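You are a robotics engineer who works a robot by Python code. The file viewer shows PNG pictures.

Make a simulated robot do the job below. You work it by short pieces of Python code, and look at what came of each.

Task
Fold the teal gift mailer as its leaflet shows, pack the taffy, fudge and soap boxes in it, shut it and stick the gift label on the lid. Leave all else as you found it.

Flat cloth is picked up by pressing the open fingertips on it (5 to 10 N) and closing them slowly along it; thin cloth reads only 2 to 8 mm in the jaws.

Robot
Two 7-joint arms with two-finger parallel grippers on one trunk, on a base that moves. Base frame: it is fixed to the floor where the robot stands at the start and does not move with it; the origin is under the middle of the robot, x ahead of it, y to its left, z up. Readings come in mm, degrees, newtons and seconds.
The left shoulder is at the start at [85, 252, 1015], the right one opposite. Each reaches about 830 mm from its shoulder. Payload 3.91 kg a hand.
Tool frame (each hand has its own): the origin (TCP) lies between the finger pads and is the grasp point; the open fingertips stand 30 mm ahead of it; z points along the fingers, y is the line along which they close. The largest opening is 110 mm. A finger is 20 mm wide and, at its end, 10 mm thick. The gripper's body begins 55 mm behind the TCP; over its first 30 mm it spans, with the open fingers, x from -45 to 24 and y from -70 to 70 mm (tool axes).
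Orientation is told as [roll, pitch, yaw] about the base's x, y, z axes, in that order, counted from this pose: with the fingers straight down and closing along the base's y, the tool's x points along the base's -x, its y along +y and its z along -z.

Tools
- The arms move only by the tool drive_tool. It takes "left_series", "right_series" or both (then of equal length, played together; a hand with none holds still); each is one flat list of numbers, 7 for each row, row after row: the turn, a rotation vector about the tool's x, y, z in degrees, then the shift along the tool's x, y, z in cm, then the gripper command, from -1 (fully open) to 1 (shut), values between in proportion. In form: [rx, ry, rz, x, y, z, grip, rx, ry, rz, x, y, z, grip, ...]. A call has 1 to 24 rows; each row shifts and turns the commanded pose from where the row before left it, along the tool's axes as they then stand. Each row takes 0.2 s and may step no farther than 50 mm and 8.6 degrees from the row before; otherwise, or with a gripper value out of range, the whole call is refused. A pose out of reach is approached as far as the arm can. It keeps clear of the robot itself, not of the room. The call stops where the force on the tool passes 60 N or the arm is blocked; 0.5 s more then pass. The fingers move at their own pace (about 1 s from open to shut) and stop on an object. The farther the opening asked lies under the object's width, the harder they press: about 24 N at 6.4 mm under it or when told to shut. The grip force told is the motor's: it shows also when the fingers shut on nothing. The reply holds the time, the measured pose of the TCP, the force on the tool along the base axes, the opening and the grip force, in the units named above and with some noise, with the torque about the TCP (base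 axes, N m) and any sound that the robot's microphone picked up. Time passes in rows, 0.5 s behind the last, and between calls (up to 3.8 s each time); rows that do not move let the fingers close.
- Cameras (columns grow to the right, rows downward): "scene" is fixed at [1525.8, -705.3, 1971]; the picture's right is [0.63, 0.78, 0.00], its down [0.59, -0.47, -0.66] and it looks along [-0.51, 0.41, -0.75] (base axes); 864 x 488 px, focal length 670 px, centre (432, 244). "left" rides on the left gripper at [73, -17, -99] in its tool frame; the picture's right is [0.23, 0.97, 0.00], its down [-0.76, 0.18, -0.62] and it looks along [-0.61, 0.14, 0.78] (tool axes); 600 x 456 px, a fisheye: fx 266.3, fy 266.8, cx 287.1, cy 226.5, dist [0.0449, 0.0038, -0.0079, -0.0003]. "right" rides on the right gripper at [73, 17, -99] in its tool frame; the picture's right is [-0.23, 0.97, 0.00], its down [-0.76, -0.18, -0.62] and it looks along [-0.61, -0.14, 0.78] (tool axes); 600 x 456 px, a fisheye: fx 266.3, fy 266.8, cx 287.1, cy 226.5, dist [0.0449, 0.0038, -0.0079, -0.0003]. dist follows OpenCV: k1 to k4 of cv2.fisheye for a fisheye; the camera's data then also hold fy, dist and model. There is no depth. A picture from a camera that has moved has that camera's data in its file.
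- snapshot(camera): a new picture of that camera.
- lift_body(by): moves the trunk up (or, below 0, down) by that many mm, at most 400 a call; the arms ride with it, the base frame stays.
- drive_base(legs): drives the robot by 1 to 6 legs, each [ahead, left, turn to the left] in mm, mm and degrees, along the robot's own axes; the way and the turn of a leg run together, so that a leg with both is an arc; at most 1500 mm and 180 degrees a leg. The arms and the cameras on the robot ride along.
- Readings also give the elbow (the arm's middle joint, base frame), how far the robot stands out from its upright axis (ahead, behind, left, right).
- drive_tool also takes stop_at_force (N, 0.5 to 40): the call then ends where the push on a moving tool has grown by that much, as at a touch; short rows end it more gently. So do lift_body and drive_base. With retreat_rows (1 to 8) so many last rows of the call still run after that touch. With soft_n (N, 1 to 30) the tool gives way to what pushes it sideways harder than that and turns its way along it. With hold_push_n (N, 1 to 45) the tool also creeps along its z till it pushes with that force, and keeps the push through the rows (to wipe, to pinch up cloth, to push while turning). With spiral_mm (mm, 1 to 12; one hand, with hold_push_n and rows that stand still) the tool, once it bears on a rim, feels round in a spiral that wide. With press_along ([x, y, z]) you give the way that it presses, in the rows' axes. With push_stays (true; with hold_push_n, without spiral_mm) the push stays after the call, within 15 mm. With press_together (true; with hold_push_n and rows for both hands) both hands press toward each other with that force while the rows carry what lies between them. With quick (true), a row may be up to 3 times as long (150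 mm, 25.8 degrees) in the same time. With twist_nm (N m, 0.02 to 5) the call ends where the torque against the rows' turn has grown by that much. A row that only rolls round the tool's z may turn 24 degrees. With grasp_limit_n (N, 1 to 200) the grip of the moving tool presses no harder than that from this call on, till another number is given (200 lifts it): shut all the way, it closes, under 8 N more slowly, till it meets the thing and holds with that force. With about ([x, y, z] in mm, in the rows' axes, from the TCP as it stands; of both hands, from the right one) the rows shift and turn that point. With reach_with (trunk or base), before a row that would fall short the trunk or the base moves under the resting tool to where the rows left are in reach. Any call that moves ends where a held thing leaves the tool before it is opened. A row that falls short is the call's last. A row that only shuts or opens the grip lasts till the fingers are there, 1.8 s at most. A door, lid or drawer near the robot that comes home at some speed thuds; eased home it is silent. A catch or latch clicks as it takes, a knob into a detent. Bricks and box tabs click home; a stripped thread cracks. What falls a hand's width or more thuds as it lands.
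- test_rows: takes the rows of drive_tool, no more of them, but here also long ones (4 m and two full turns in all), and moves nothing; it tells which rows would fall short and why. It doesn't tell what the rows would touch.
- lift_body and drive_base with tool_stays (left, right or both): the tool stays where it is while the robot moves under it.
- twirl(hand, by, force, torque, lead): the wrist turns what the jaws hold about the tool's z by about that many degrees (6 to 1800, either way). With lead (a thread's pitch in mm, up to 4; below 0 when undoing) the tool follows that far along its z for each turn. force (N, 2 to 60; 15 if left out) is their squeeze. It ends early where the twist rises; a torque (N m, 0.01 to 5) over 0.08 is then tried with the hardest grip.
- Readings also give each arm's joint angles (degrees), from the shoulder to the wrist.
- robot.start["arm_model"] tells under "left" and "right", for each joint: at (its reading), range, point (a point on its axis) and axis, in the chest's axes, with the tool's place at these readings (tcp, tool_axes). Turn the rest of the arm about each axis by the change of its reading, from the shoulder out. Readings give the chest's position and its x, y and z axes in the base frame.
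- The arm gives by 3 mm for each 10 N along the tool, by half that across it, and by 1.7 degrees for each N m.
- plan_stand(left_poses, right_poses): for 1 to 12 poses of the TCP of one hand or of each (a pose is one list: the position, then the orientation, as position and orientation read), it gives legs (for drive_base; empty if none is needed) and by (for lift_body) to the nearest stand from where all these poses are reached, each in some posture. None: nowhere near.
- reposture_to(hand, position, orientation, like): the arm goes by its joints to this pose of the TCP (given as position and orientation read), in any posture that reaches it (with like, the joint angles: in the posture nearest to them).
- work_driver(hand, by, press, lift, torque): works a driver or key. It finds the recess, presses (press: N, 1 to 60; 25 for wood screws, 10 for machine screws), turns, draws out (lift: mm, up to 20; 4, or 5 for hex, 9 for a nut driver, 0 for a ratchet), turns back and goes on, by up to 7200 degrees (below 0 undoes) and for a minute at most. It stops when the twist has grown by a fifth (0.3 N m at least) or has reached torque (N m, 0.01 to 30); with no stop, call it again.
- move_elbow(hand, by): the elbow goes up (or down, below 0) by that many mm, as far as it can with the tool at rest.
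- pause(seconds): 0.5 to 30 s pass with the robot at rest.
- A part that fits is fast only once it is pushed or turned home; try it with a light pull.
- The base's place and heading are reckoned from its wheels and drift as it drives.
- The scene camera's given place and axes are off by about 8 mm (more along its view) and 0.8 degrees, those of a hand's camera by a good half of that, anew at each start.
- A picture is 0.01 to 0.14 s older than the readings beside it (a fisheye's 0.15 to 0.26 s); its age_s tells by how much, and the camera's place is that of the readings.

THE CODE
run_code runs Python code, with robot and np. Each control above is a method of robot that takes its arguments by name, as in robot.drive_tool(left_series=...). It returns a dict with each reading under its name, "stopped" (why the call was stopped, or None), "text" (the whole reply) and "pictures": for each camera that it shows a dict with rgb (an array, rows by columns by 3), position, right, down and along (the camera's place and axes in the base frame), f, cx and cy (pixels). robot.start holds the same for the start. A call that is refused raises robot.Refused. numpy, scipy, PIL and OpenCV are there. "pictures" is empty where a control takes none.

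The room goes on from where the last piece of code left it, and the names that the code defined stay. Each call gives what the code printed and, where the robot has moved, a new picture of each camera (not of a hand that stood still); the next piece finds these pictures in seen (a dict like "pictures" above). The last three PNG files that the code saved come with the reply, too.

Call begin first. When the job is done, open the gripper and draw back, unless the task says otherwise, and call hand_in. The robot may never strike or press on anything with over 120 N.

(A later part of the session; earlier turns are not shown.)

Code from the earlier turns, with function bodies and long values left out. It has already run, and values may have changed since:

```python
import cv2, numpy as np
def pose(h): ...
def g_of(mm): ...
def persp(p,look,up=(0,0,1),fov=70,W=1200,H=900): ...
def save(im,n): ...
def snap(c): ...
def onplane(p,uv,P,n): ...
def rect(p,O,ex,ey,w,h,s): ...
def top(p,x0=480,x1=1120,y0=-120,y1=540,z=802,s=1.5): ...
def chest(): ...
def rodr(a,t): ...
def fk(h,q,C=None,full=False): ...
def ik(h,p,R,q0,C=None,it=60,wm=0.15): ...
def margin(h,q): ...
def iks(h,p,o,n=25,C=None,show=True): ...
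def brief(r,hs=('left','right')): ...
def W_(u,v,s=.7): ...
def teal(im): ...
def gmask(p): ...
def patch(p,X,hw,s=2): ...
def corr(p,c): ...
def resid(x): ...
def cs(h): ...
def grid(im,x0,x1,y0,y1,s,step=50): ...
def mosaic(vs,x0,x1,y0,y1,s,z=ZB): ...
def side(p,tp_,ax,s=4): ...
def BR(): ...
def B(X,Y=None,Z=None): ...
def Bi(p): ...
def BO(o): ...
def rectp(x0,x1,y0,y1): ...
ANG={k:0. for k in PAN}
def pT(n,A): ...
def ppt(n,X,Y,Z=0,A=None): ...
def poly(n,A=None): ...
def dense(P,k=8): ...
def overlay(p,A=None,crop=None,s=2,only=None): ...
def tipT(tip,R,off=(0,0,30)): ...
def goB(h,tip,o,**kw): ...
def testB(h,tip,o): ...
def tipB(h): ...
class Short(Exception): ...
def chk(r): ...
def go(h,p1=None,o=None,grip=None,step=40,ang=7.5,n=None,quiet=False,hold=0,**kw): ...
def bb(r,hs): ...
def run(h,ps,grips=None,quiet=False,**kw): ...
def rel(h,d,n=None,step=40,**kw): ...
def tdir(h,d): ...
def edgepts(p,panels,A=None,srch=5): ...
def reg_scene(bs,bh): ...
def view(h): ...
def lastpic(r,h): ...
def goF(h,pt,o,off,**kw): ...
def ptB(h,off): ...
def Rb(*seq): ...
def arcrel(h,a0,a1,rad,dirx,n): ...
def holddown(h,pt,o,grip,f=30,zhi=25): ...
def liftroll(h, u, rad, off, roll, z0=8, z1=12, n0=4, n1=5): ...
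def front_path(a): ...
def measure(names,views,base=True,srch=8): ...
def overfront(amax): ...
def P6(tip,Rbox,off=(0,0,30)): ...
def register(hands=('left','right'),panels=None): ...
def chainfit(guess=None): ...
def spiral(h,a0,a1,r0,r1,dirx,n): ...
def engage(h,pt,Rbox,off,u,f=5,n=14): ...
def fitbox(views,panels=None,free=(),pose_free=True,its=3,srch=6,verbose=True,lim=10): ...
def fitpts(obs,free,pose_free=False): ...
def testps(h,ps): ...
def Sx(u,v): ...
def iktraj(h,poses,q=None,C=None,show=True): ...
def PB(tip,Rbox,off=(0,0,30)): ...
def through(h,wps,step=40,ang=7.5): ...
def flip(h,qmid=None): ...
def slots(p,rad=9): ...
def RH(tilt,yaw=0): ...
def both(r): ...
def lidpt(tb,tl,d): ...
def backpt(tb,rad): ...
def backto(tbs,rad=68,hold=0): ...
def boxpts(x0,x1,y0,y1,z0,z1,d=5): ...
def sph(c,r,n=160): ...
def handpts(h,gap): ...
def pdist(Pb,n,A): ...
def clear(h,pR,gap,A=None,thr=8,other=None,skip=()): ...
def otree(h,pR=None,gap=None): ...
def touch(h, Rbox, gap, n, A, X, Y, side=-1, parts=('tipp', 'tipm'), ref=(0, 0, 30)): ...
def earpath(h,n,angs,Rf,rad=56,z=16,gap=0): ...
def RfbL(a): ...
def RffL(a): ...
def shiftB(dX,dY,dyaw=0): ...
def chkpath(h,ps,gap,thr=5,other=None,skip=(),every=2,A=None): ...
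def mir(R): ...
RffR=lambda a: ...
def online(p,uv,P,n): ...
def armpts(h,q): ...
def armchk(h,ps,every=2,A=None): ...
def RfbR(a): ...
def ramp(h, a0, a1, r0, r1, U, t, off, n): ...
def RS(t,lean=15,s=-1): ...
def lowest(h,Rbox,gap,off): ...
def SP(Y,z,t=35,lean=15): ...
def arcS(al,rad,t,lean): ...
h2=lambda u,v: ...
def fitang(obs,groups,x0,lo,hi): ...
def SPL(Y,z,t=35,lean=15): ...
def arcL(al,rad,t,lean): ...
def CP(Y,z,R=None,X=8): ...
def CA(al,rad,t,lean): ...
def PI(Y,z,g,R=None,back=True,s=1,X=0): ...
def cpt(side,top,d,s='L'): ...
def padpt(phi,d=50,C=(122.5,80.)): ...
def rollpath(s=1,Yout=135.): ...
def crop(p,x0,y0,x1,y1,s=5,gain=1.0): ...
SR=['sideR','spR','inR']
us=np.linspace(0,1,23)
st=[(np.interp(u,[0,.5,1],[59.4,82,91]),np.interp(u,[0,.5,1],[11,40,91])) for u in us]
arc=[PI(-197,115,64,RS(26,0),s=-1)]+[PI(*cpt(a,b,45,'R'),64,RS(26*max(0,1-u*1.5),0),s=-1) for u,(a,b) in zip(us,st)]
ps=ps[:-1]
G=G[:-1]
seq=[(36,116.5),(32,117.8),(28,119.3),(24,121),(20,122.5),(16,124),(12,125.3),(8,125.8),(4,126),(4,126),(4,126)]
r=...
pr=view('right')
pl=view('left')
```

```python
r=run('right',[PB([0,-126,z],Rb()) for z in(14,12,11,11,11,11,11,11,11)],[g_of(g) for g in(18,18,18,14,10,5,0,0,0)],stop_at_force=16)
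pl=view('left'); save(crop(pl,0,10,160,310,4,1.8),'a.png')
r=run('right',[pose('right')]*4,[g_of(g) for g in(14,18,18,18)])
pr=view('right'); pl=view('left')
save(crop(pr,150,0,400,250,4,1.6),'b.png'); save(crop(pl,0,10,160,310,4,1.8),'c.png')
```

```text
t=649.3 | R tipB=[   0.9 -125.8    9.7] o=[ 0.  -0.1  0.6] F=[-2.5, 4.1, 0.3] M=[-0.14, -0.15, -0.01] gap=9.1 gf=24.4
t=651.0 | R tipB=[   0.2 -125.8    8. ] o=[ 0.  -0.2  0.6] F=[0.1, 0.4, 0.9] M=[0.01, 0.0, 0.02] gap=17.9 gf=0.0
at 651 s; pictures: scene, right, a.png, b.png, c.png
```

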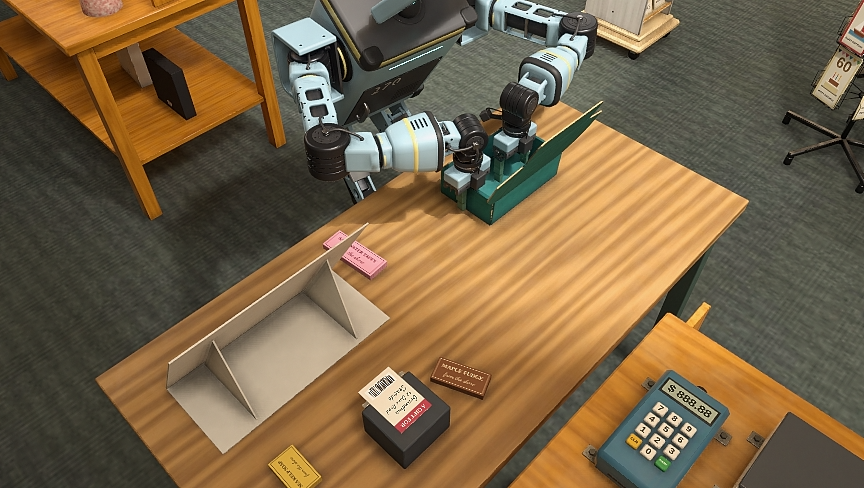

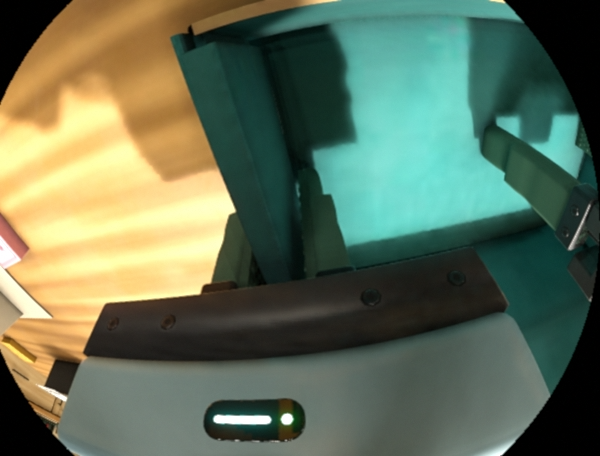

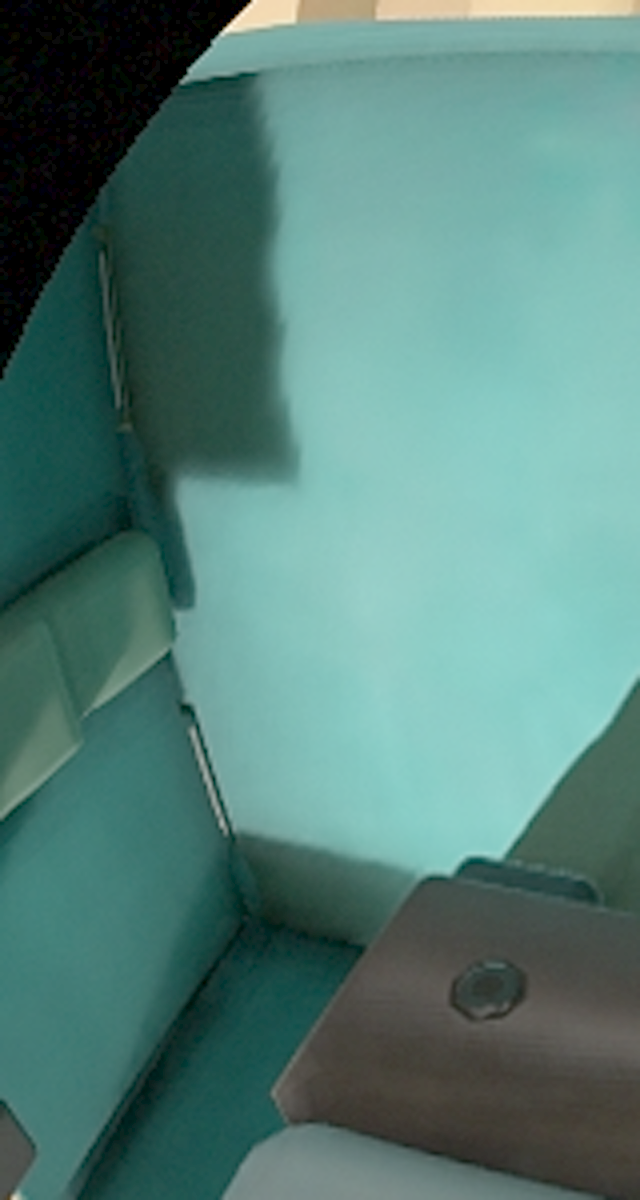

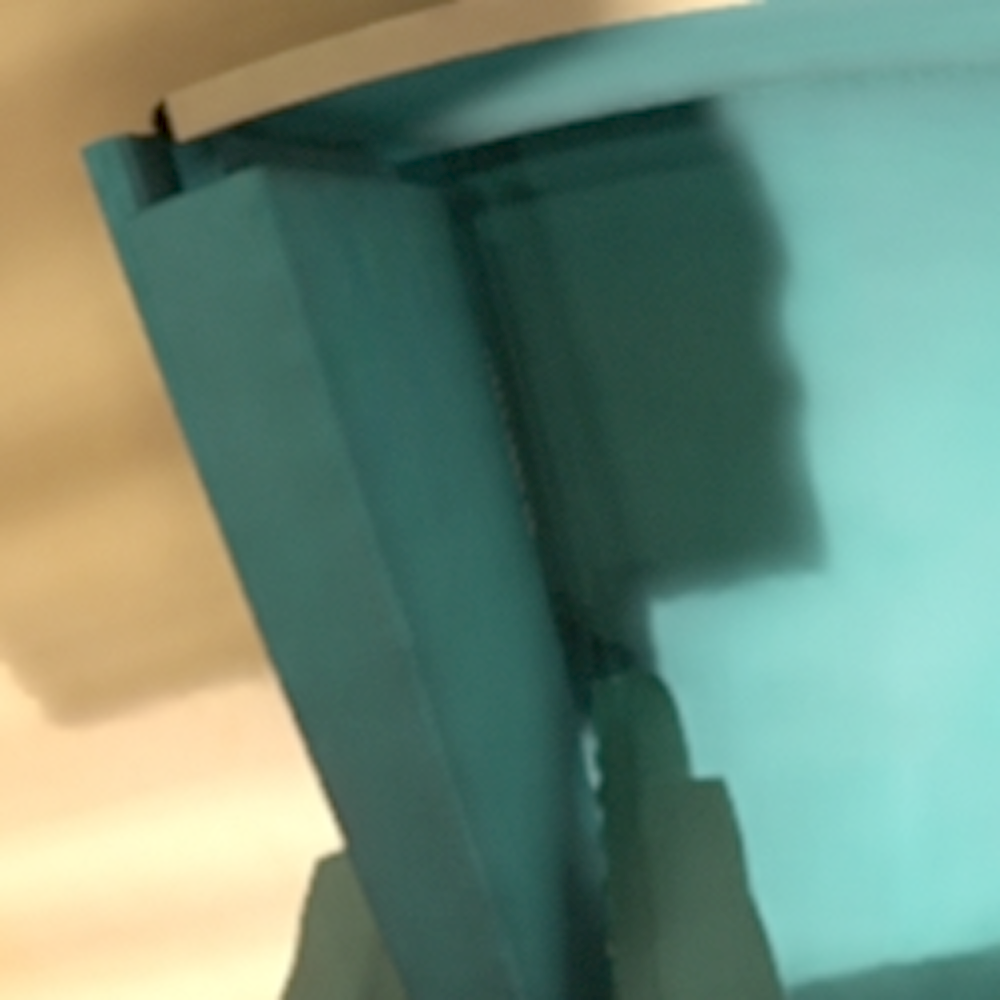

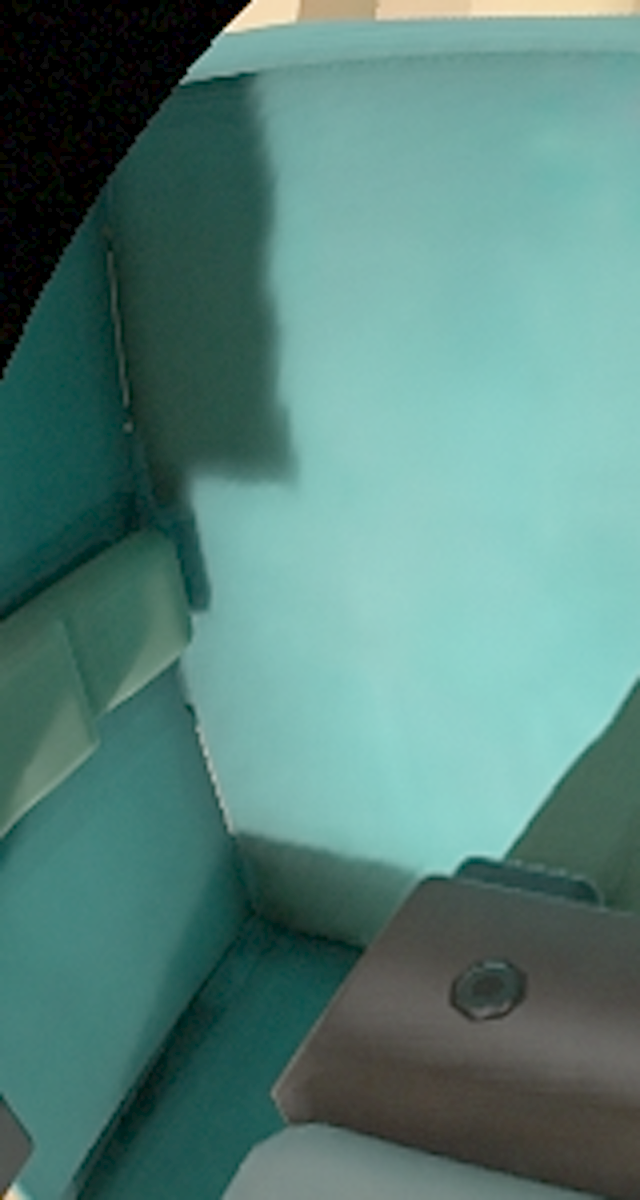

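```python
ANG.update(sideR=90,spR=90,inR=90,efR=90,ebR=90)
r=goB('right',[0,-126.5,12],[0,0,0],grip=26,hold=1)
r=goB('right',[0,-126.5,97],[0,0,0],step=12)
r=goB('right',[0,-124,90],[0,0,0],grip=0,hold=3)
r=rel('right',[0,0,-14],step=1,stop_at_force=3)
r=rel('right',[0,0,0],n=10,hold_push_n=12)
pl=view('left'); save(crop(pl,0,10,160,310,4,1.8),'c.png')
```

```text
t=651.6 | R tipB=[  -0.8 -127.3   12.9] o=[ 0.   0.6 -0. ] F=[-0.1, -0.2, -0.2] M=[0.02, -0.02, 0.0] gap=25.4 gf=0.1
t=653.6 | R tipB=[  -0.7 -126.9   96.5] o=[ 0.  0. -0.] F=[0.2, 0.4, -0.7] M=[0.02, 0.03, -0.02] gap=25.4 gf=0.1
t=654.5 | R tipB=[   1.7 -124.    89.5] o=[ 0.  -0.1 -0. ] F=[-0.5, 0.4, -0.6] M=[0.03, 0.0, -0.05] gap=0.1 gf=18.9
t=657.0 | R tipB=[   1.3 -123.7   81.7] o=[ 0.  -0.1 -0. ] F=[-0.7, -0.5, 1.2] M=[0.0, 0.01, -0.01] gap=0.1 gf=18.7
   >> heard: click, click / stopped in row 10 (right hand): touch
t=659.2 | R tipB=[   1.2 -123.6   83.3] o=[ 0.2 -0.1 -0. ] F=[-1.2, -0.2, 12.4] M=[0.03, 0.06, 0.04] gap=0.1 gf=18.7
at 659 s; pictures: scene, right, c.png
```

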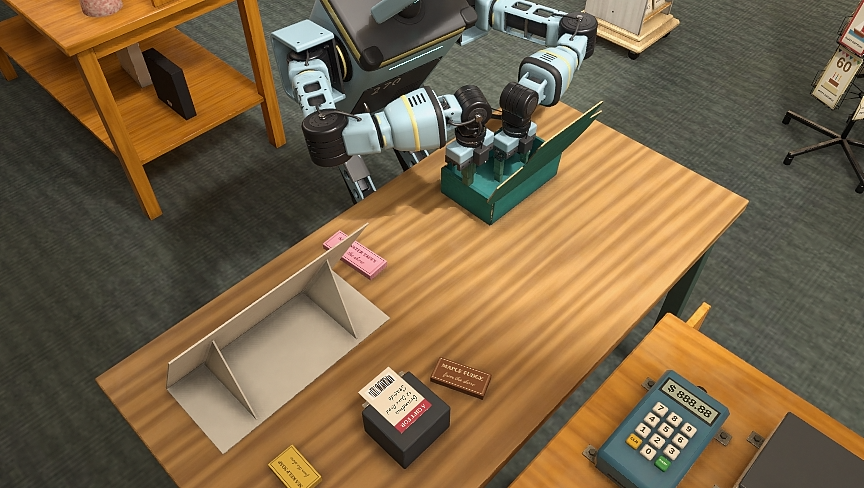

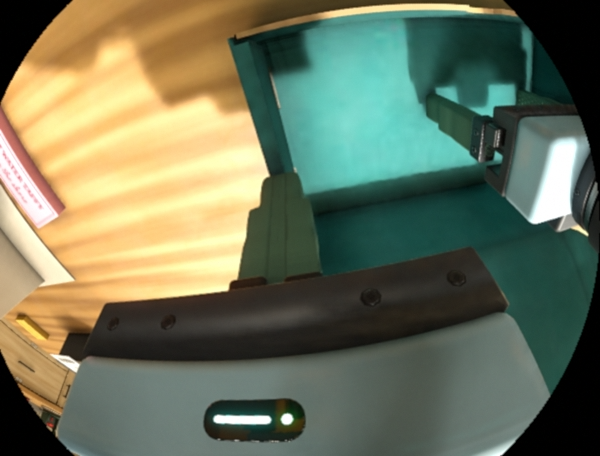

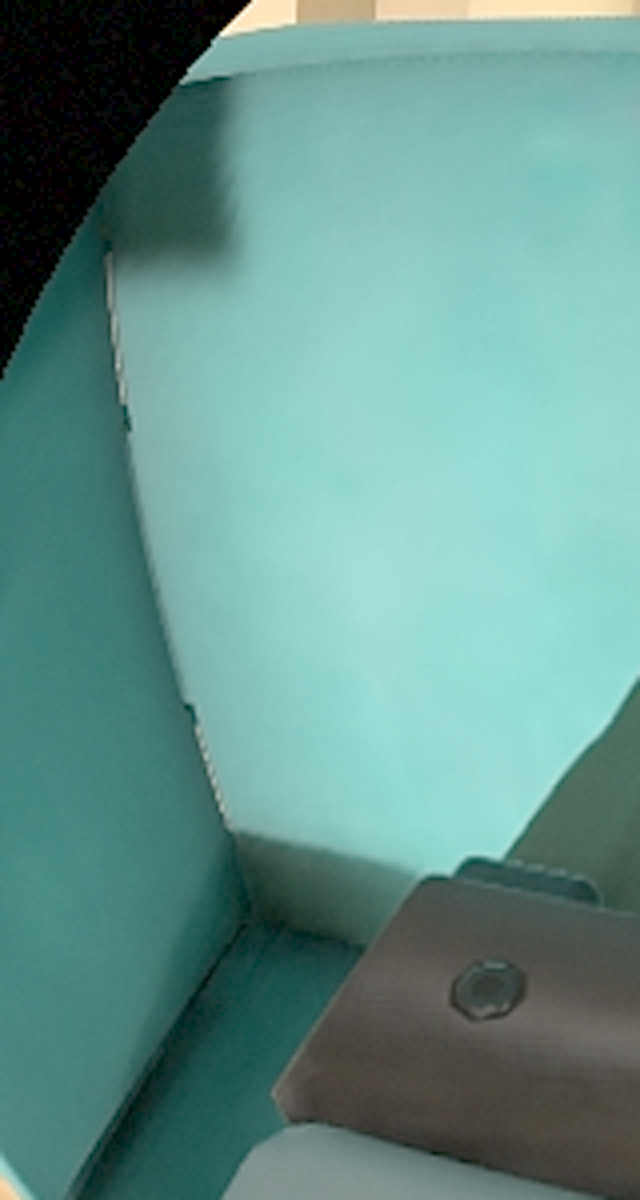

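```python
r=goB('right',[0,-124,100],[0,0,0],step=6)
pl=view('left'); save(crop(pl,0,10,160,310,4,1.8),'c.png')
r=goB('right',[-10,-190,150],[0,0,0],step=20,grip=100)
rel('left',[0,0,14],step=4,quiet=True)
r=goB('left',[-9,55,110],[0,0,0],step=20)
r=goB('left',[-20,20,135],[0,0,0],step=20)
robot.pause(seconds=.6)
pl=view('left'); pr=view('right'); s=view('scene')
save(overlay(pl),'a.png'); save(crop(pl,60,0,520,260,3,1.5),'b.png')
```

```text
t=660.2 | R tipB=[   0.2 -125.4   94.8] o=[ 0.1 -0.1 -0. ] F=[0.7, 1.1, 1.1] M=[0.0, 0.01, -0.03] gap=0.1 gf=18.9
t=661.6 | R tipB=[ -11.  -190.3  148.9] o=[-0.2 -0.1 -0.1] F=[0.4, -0.1, -0.3] M=[-0.04, -0.03, -0.01] gap=99.8 gf=0.1
t=664.3 | L tipB=[ -9.5  54.4 109.3] o=[ 0.  0. -0.] F=[0.4, 0.8, -0.7] M=[-0.01, 0.03, 0.0] gap=89.8 gf=0.1
t=665.5 | L tipB=[-18.4  20.3 135.2] o=[ 0.  0. -0.] F=[-0.6, 0.1, -0.4] M=[-0.01, 0.02, -0.01] gap=89.8 gf=0.1
at 666 s; pictures: scene, right, left, c.png, a.png, b.png
```

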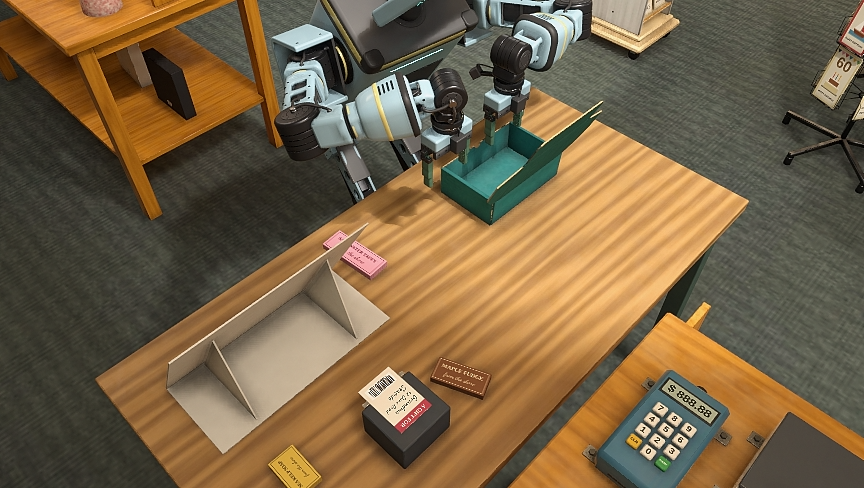

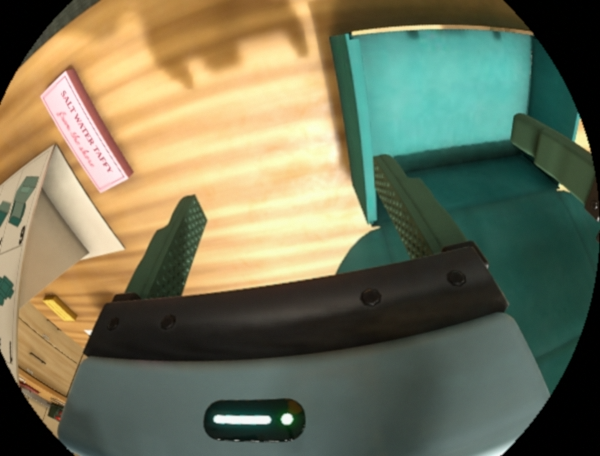

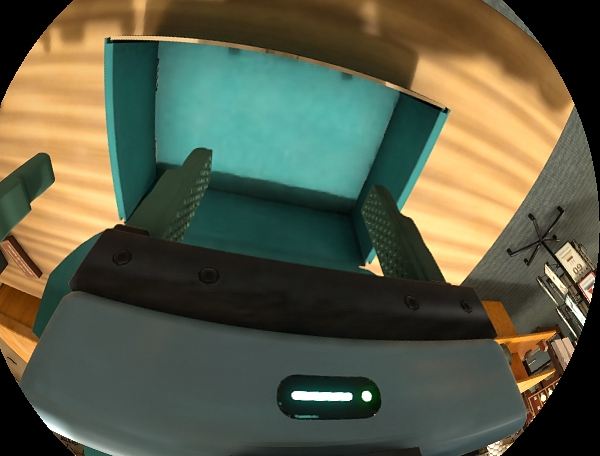

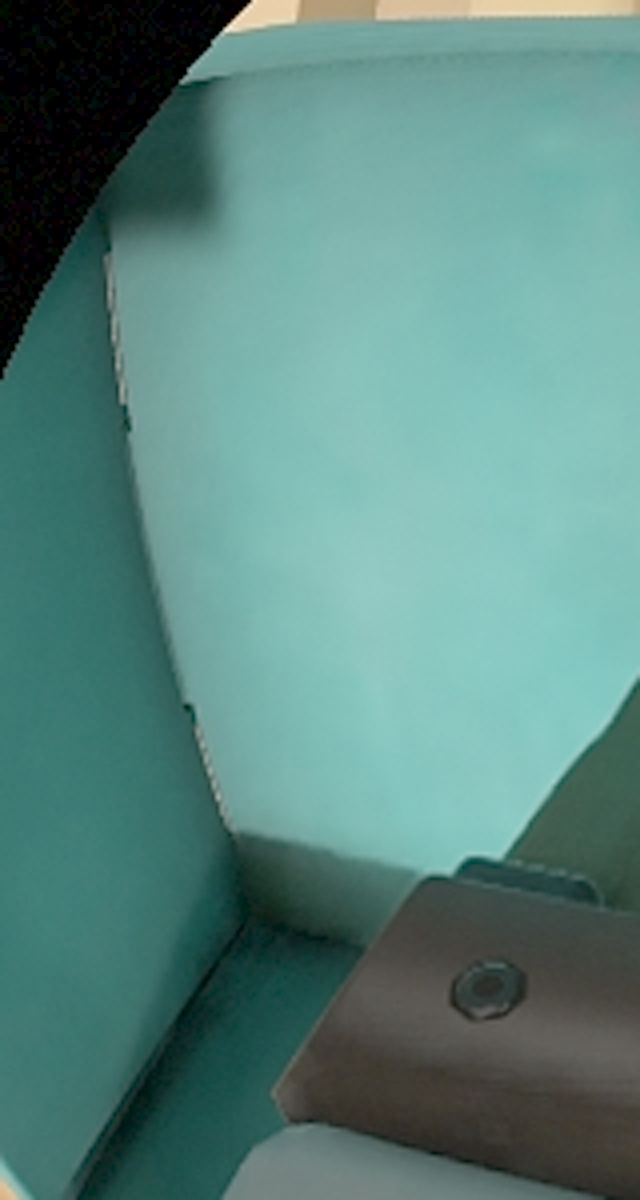

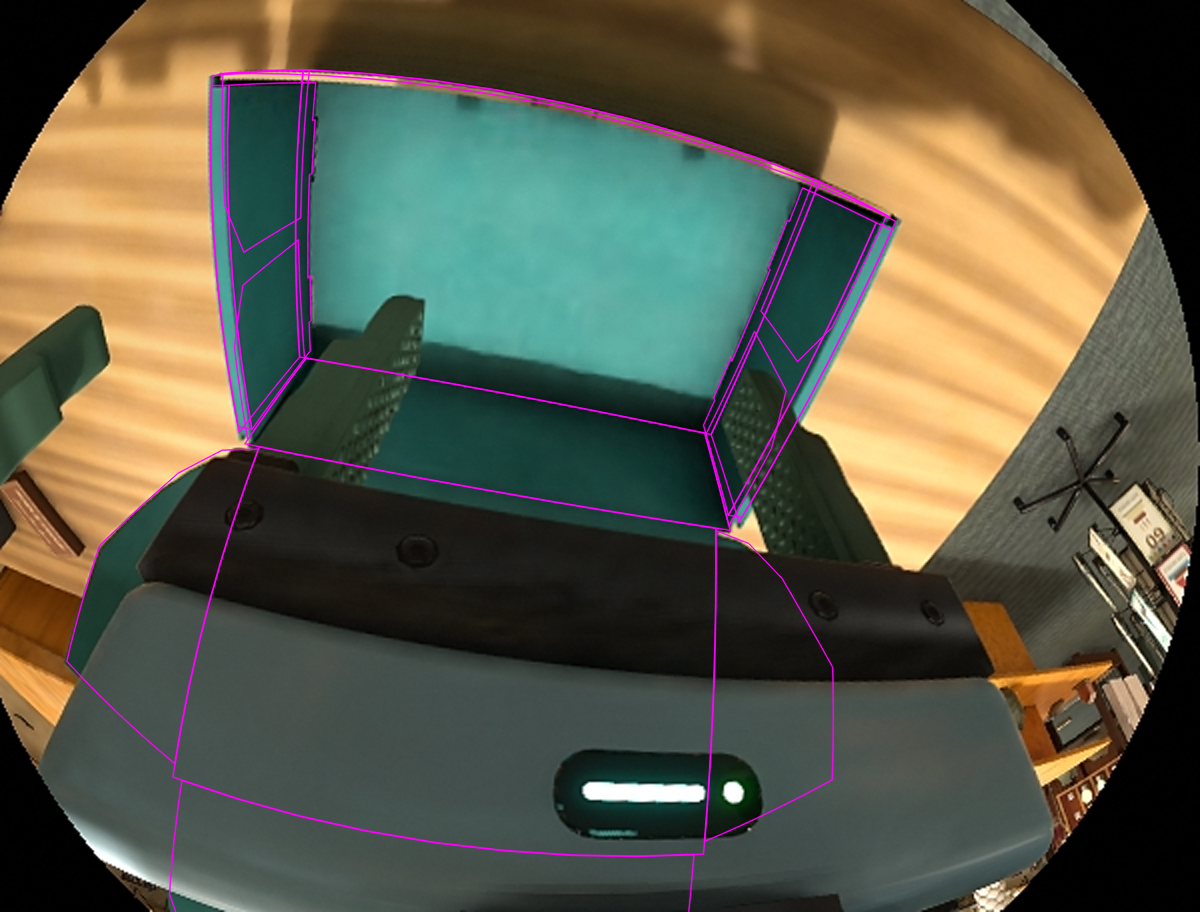

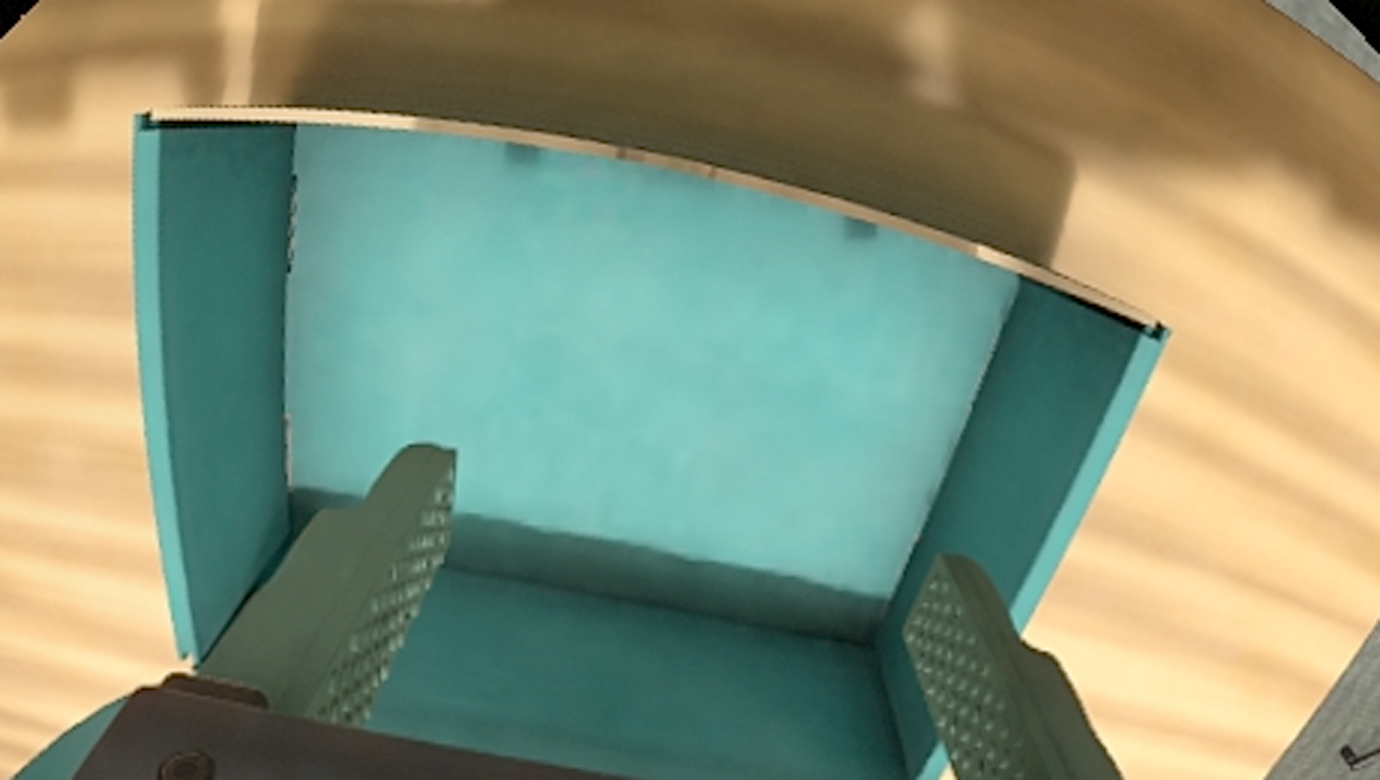

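```python
def wallrect(p,s_,Y=121.2,sc=6):
    O=B(-82,s_*Y,22); ex=BR()@[1.,0,0]; ey=np.array([0,0,-1.])
    im=rect(p,O,ex,ey,164,34,sc); return np.clip(255*(im/255.)**(1/1.6),0,255).astype(np.uint8)
goB('left',[0,17,60],[0,0,0],step=20,grip=30); robot.pause(seconds=.6)
pl=view('left')
save(np.vstack([wallrect(pl,1),wallrect(pl,-1)]),'a.png'); save(crop(pl,0,0,600,300,2,1.6),'b.png')
goB('left',[-10,40,140],[0,0,0],step=20,grip=90)
```

```text
t=667.3 | L tipB=[-1.4 15.9 60.8] o=[ 0.1  0.1 -0. ] F=[0.1, 0.5, -0.4] M=[-0.01, -0.03, -0.02] gap=29.8 gf=0.1
t=669.3 | L tipB=[-10.9  42.7 138.7] o=[-0.5 -0.2  0.2] F=[-0.1, -0.6, -0.7] M=[0.0, 0.02, -0.01] gap=89.7 gf=0.1
at 669 s; pictures: scene, left, a.png, b.png
```

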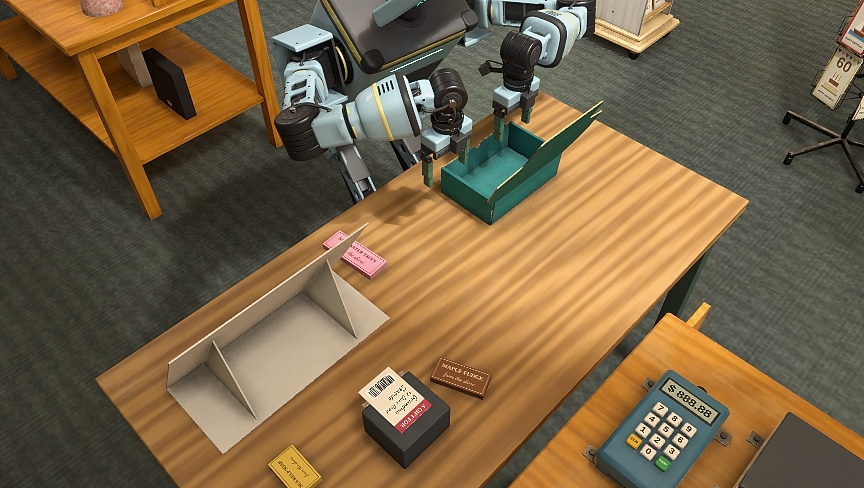

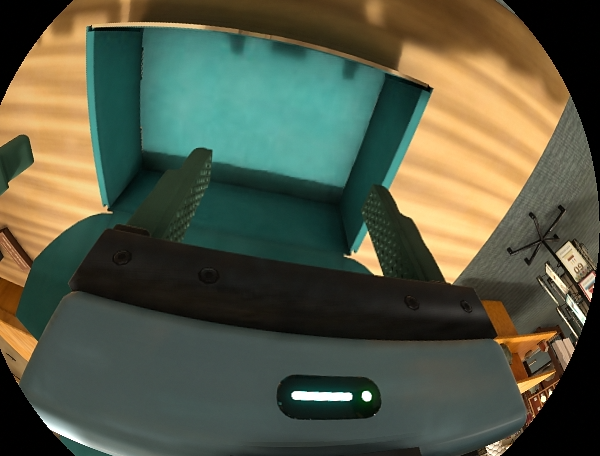

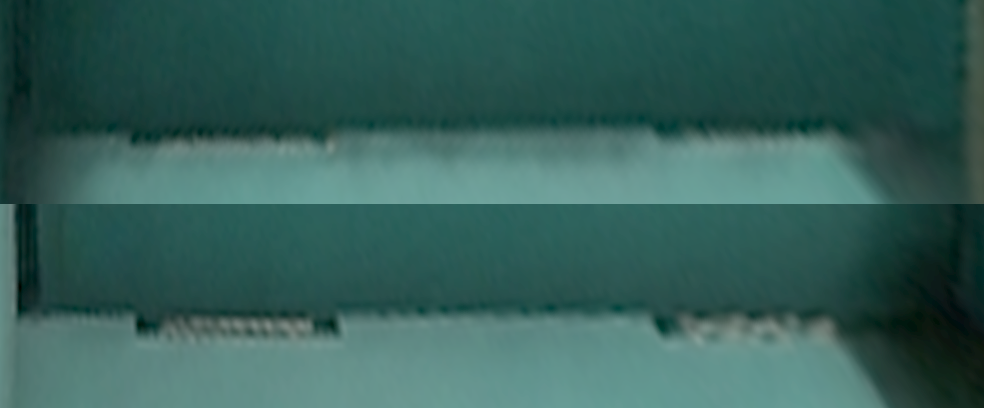

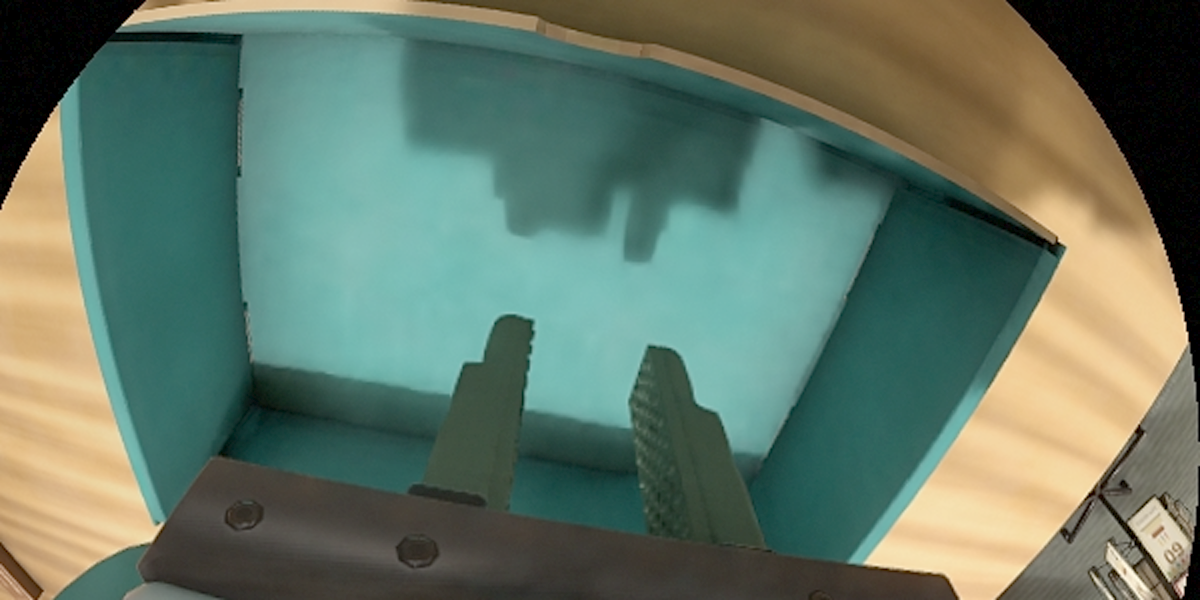

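```python
goB('left',[0,38,25],[0,0,0],step=20,grip=40,quiet=True); robot.pause(seconds=.6)
goB('right',[0,-116,100],[0,0,0],step=20,grip=0,hold=3,quiet=True)
a0=view('left')
goB('right',[0,-115.5,88],[0,0,0],quiet=True)
r=rel('right',[0,0,-12],step=1,stop_at_force=3)
r=rel('right',[0,0,0],n=10,hold_push_n=14)
a1=view('left')
r=rel('right',[0,0,15],step=5)
a2=view('left')
save(np.vstack([wallrect(a,-1) for a in (a0,a1,a2)]+[wallrect(a2,1)]),'a.png')
save(np.hstack([crop(a,20,10,130,270,4,1.8) for a in (a0,a1,a2)]),'b.png')
```

```text
t=676.7 | R tipB=[  -0.9 -117.1   83.1] o=[ 0.3  0.1 -0.2] F=[0.4, -0.8, 2.1] M=[0.01, 0.03, 0.0] gap=0.3 gf=18.7
   >> stopped in row 9 (right hand): touch
t=678.9 | R tipB=[  -0.  -115.5   80.6] o=[ 0.4  0.  -0.1] F=[1.5, 0.6, 13.3] M=[-0.06, 0.07, 0.04] gap=0.3 gf=19.1
t=679.8 | R tipB=[   0.2 -115.9   88.5] o=[ 0.4  0.1 -0.1] F=[0.5, 0.0, 0.8] M=[-0.01, 0.0, 0.0] gap=0.3 gf=19.7
at 680 s; pictures: scene, right, left, a.png, b.png
```

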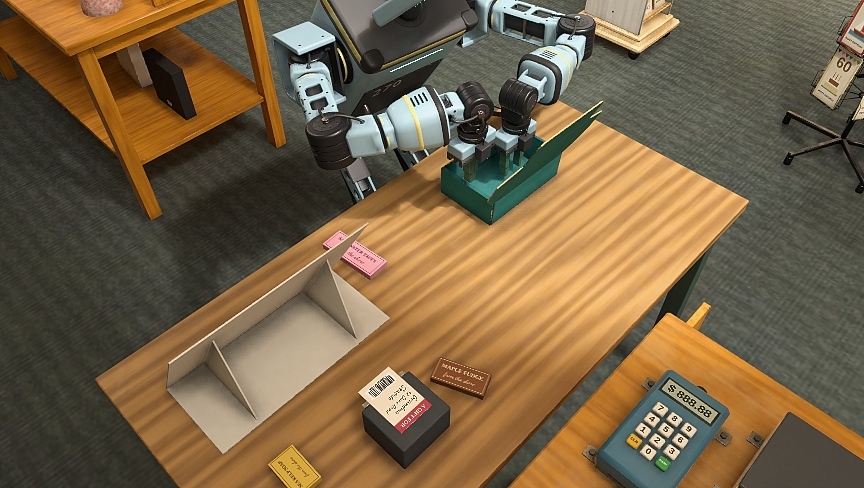

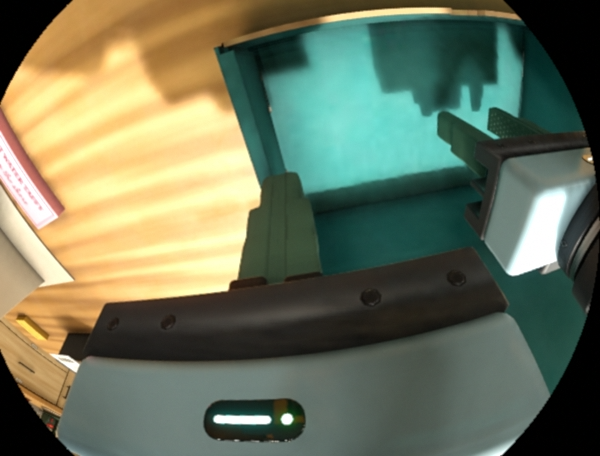

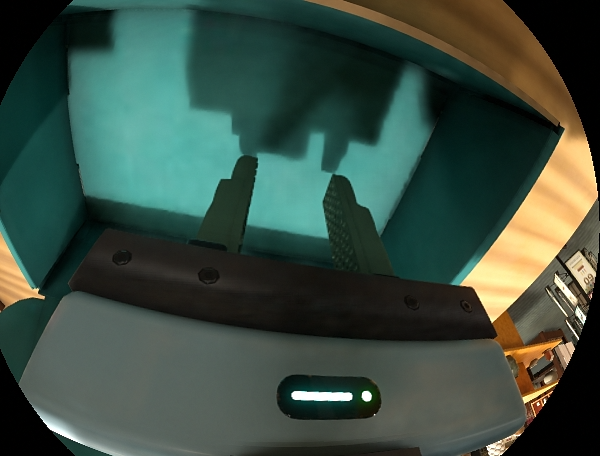

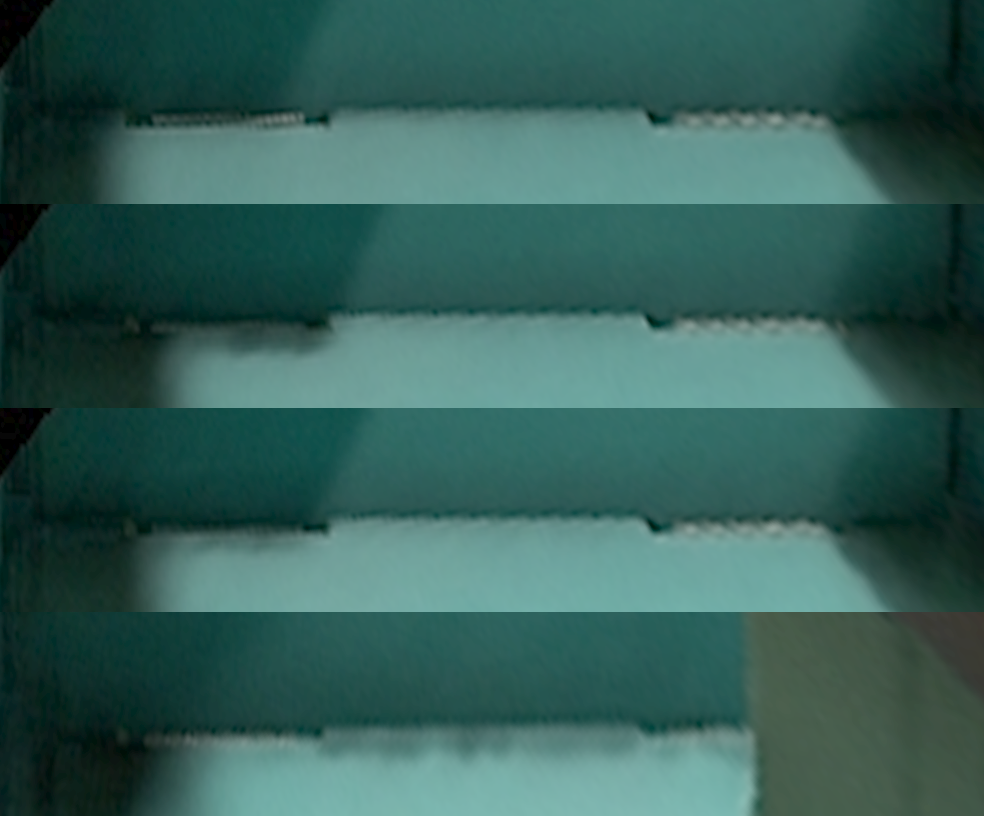

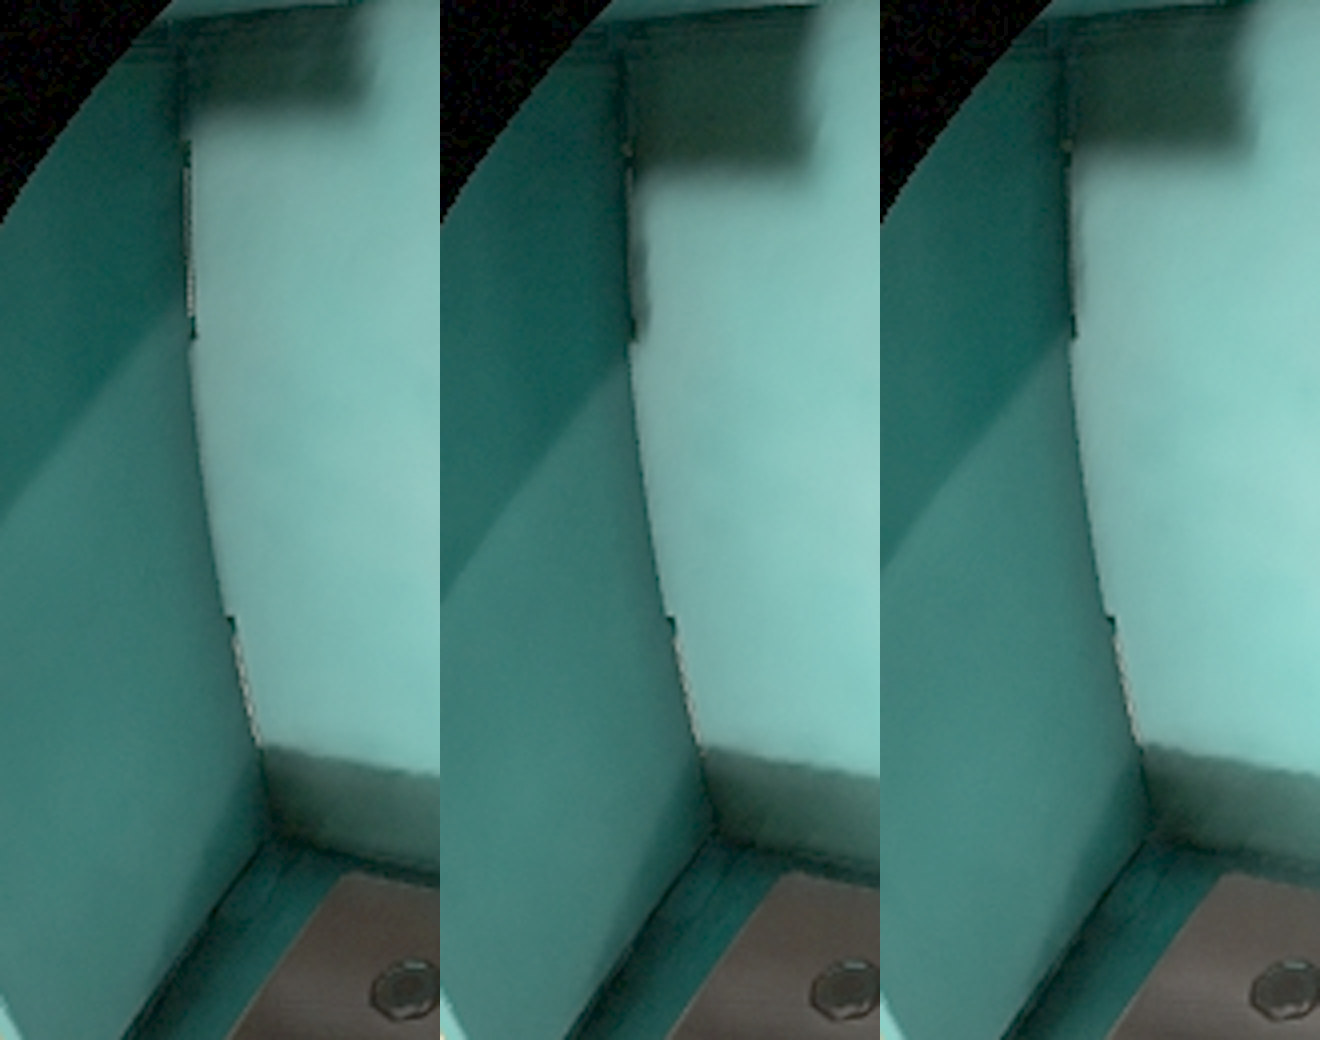

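```python
goB('right',[-10,-200,150],[0,0,0],step=25,grip=100,quiet=True)
goB('left',[0,38,120],[0,0,0],step=25,grip=90,quiet=True)
goB('left',[-20,120,160],[0,0,0],step=25,quiet=True); robot.pause(seconds=.6)
s=view('scene'); pr=view('right')
im=top(s,420,1220,-850,620,z=818,s=0.9); save(grid(im,420,1220,-850,620,.9,100),'a.png')
im=top(pr,520,780,-360,-100,z=818,s=3); im2=top(s,520,780,-360,-100,z=818,s=3)
save(np.hstack([grid(im,520,780,-360,-100,3,20),grid(im2,520,780,-360,-100,3,20)]),'b.png')
save(crop(s,250,330,520,488,5),'c.png')
```

```text
at 684 s; pictures: scene, right, left, a.png, b.png, c.png
```

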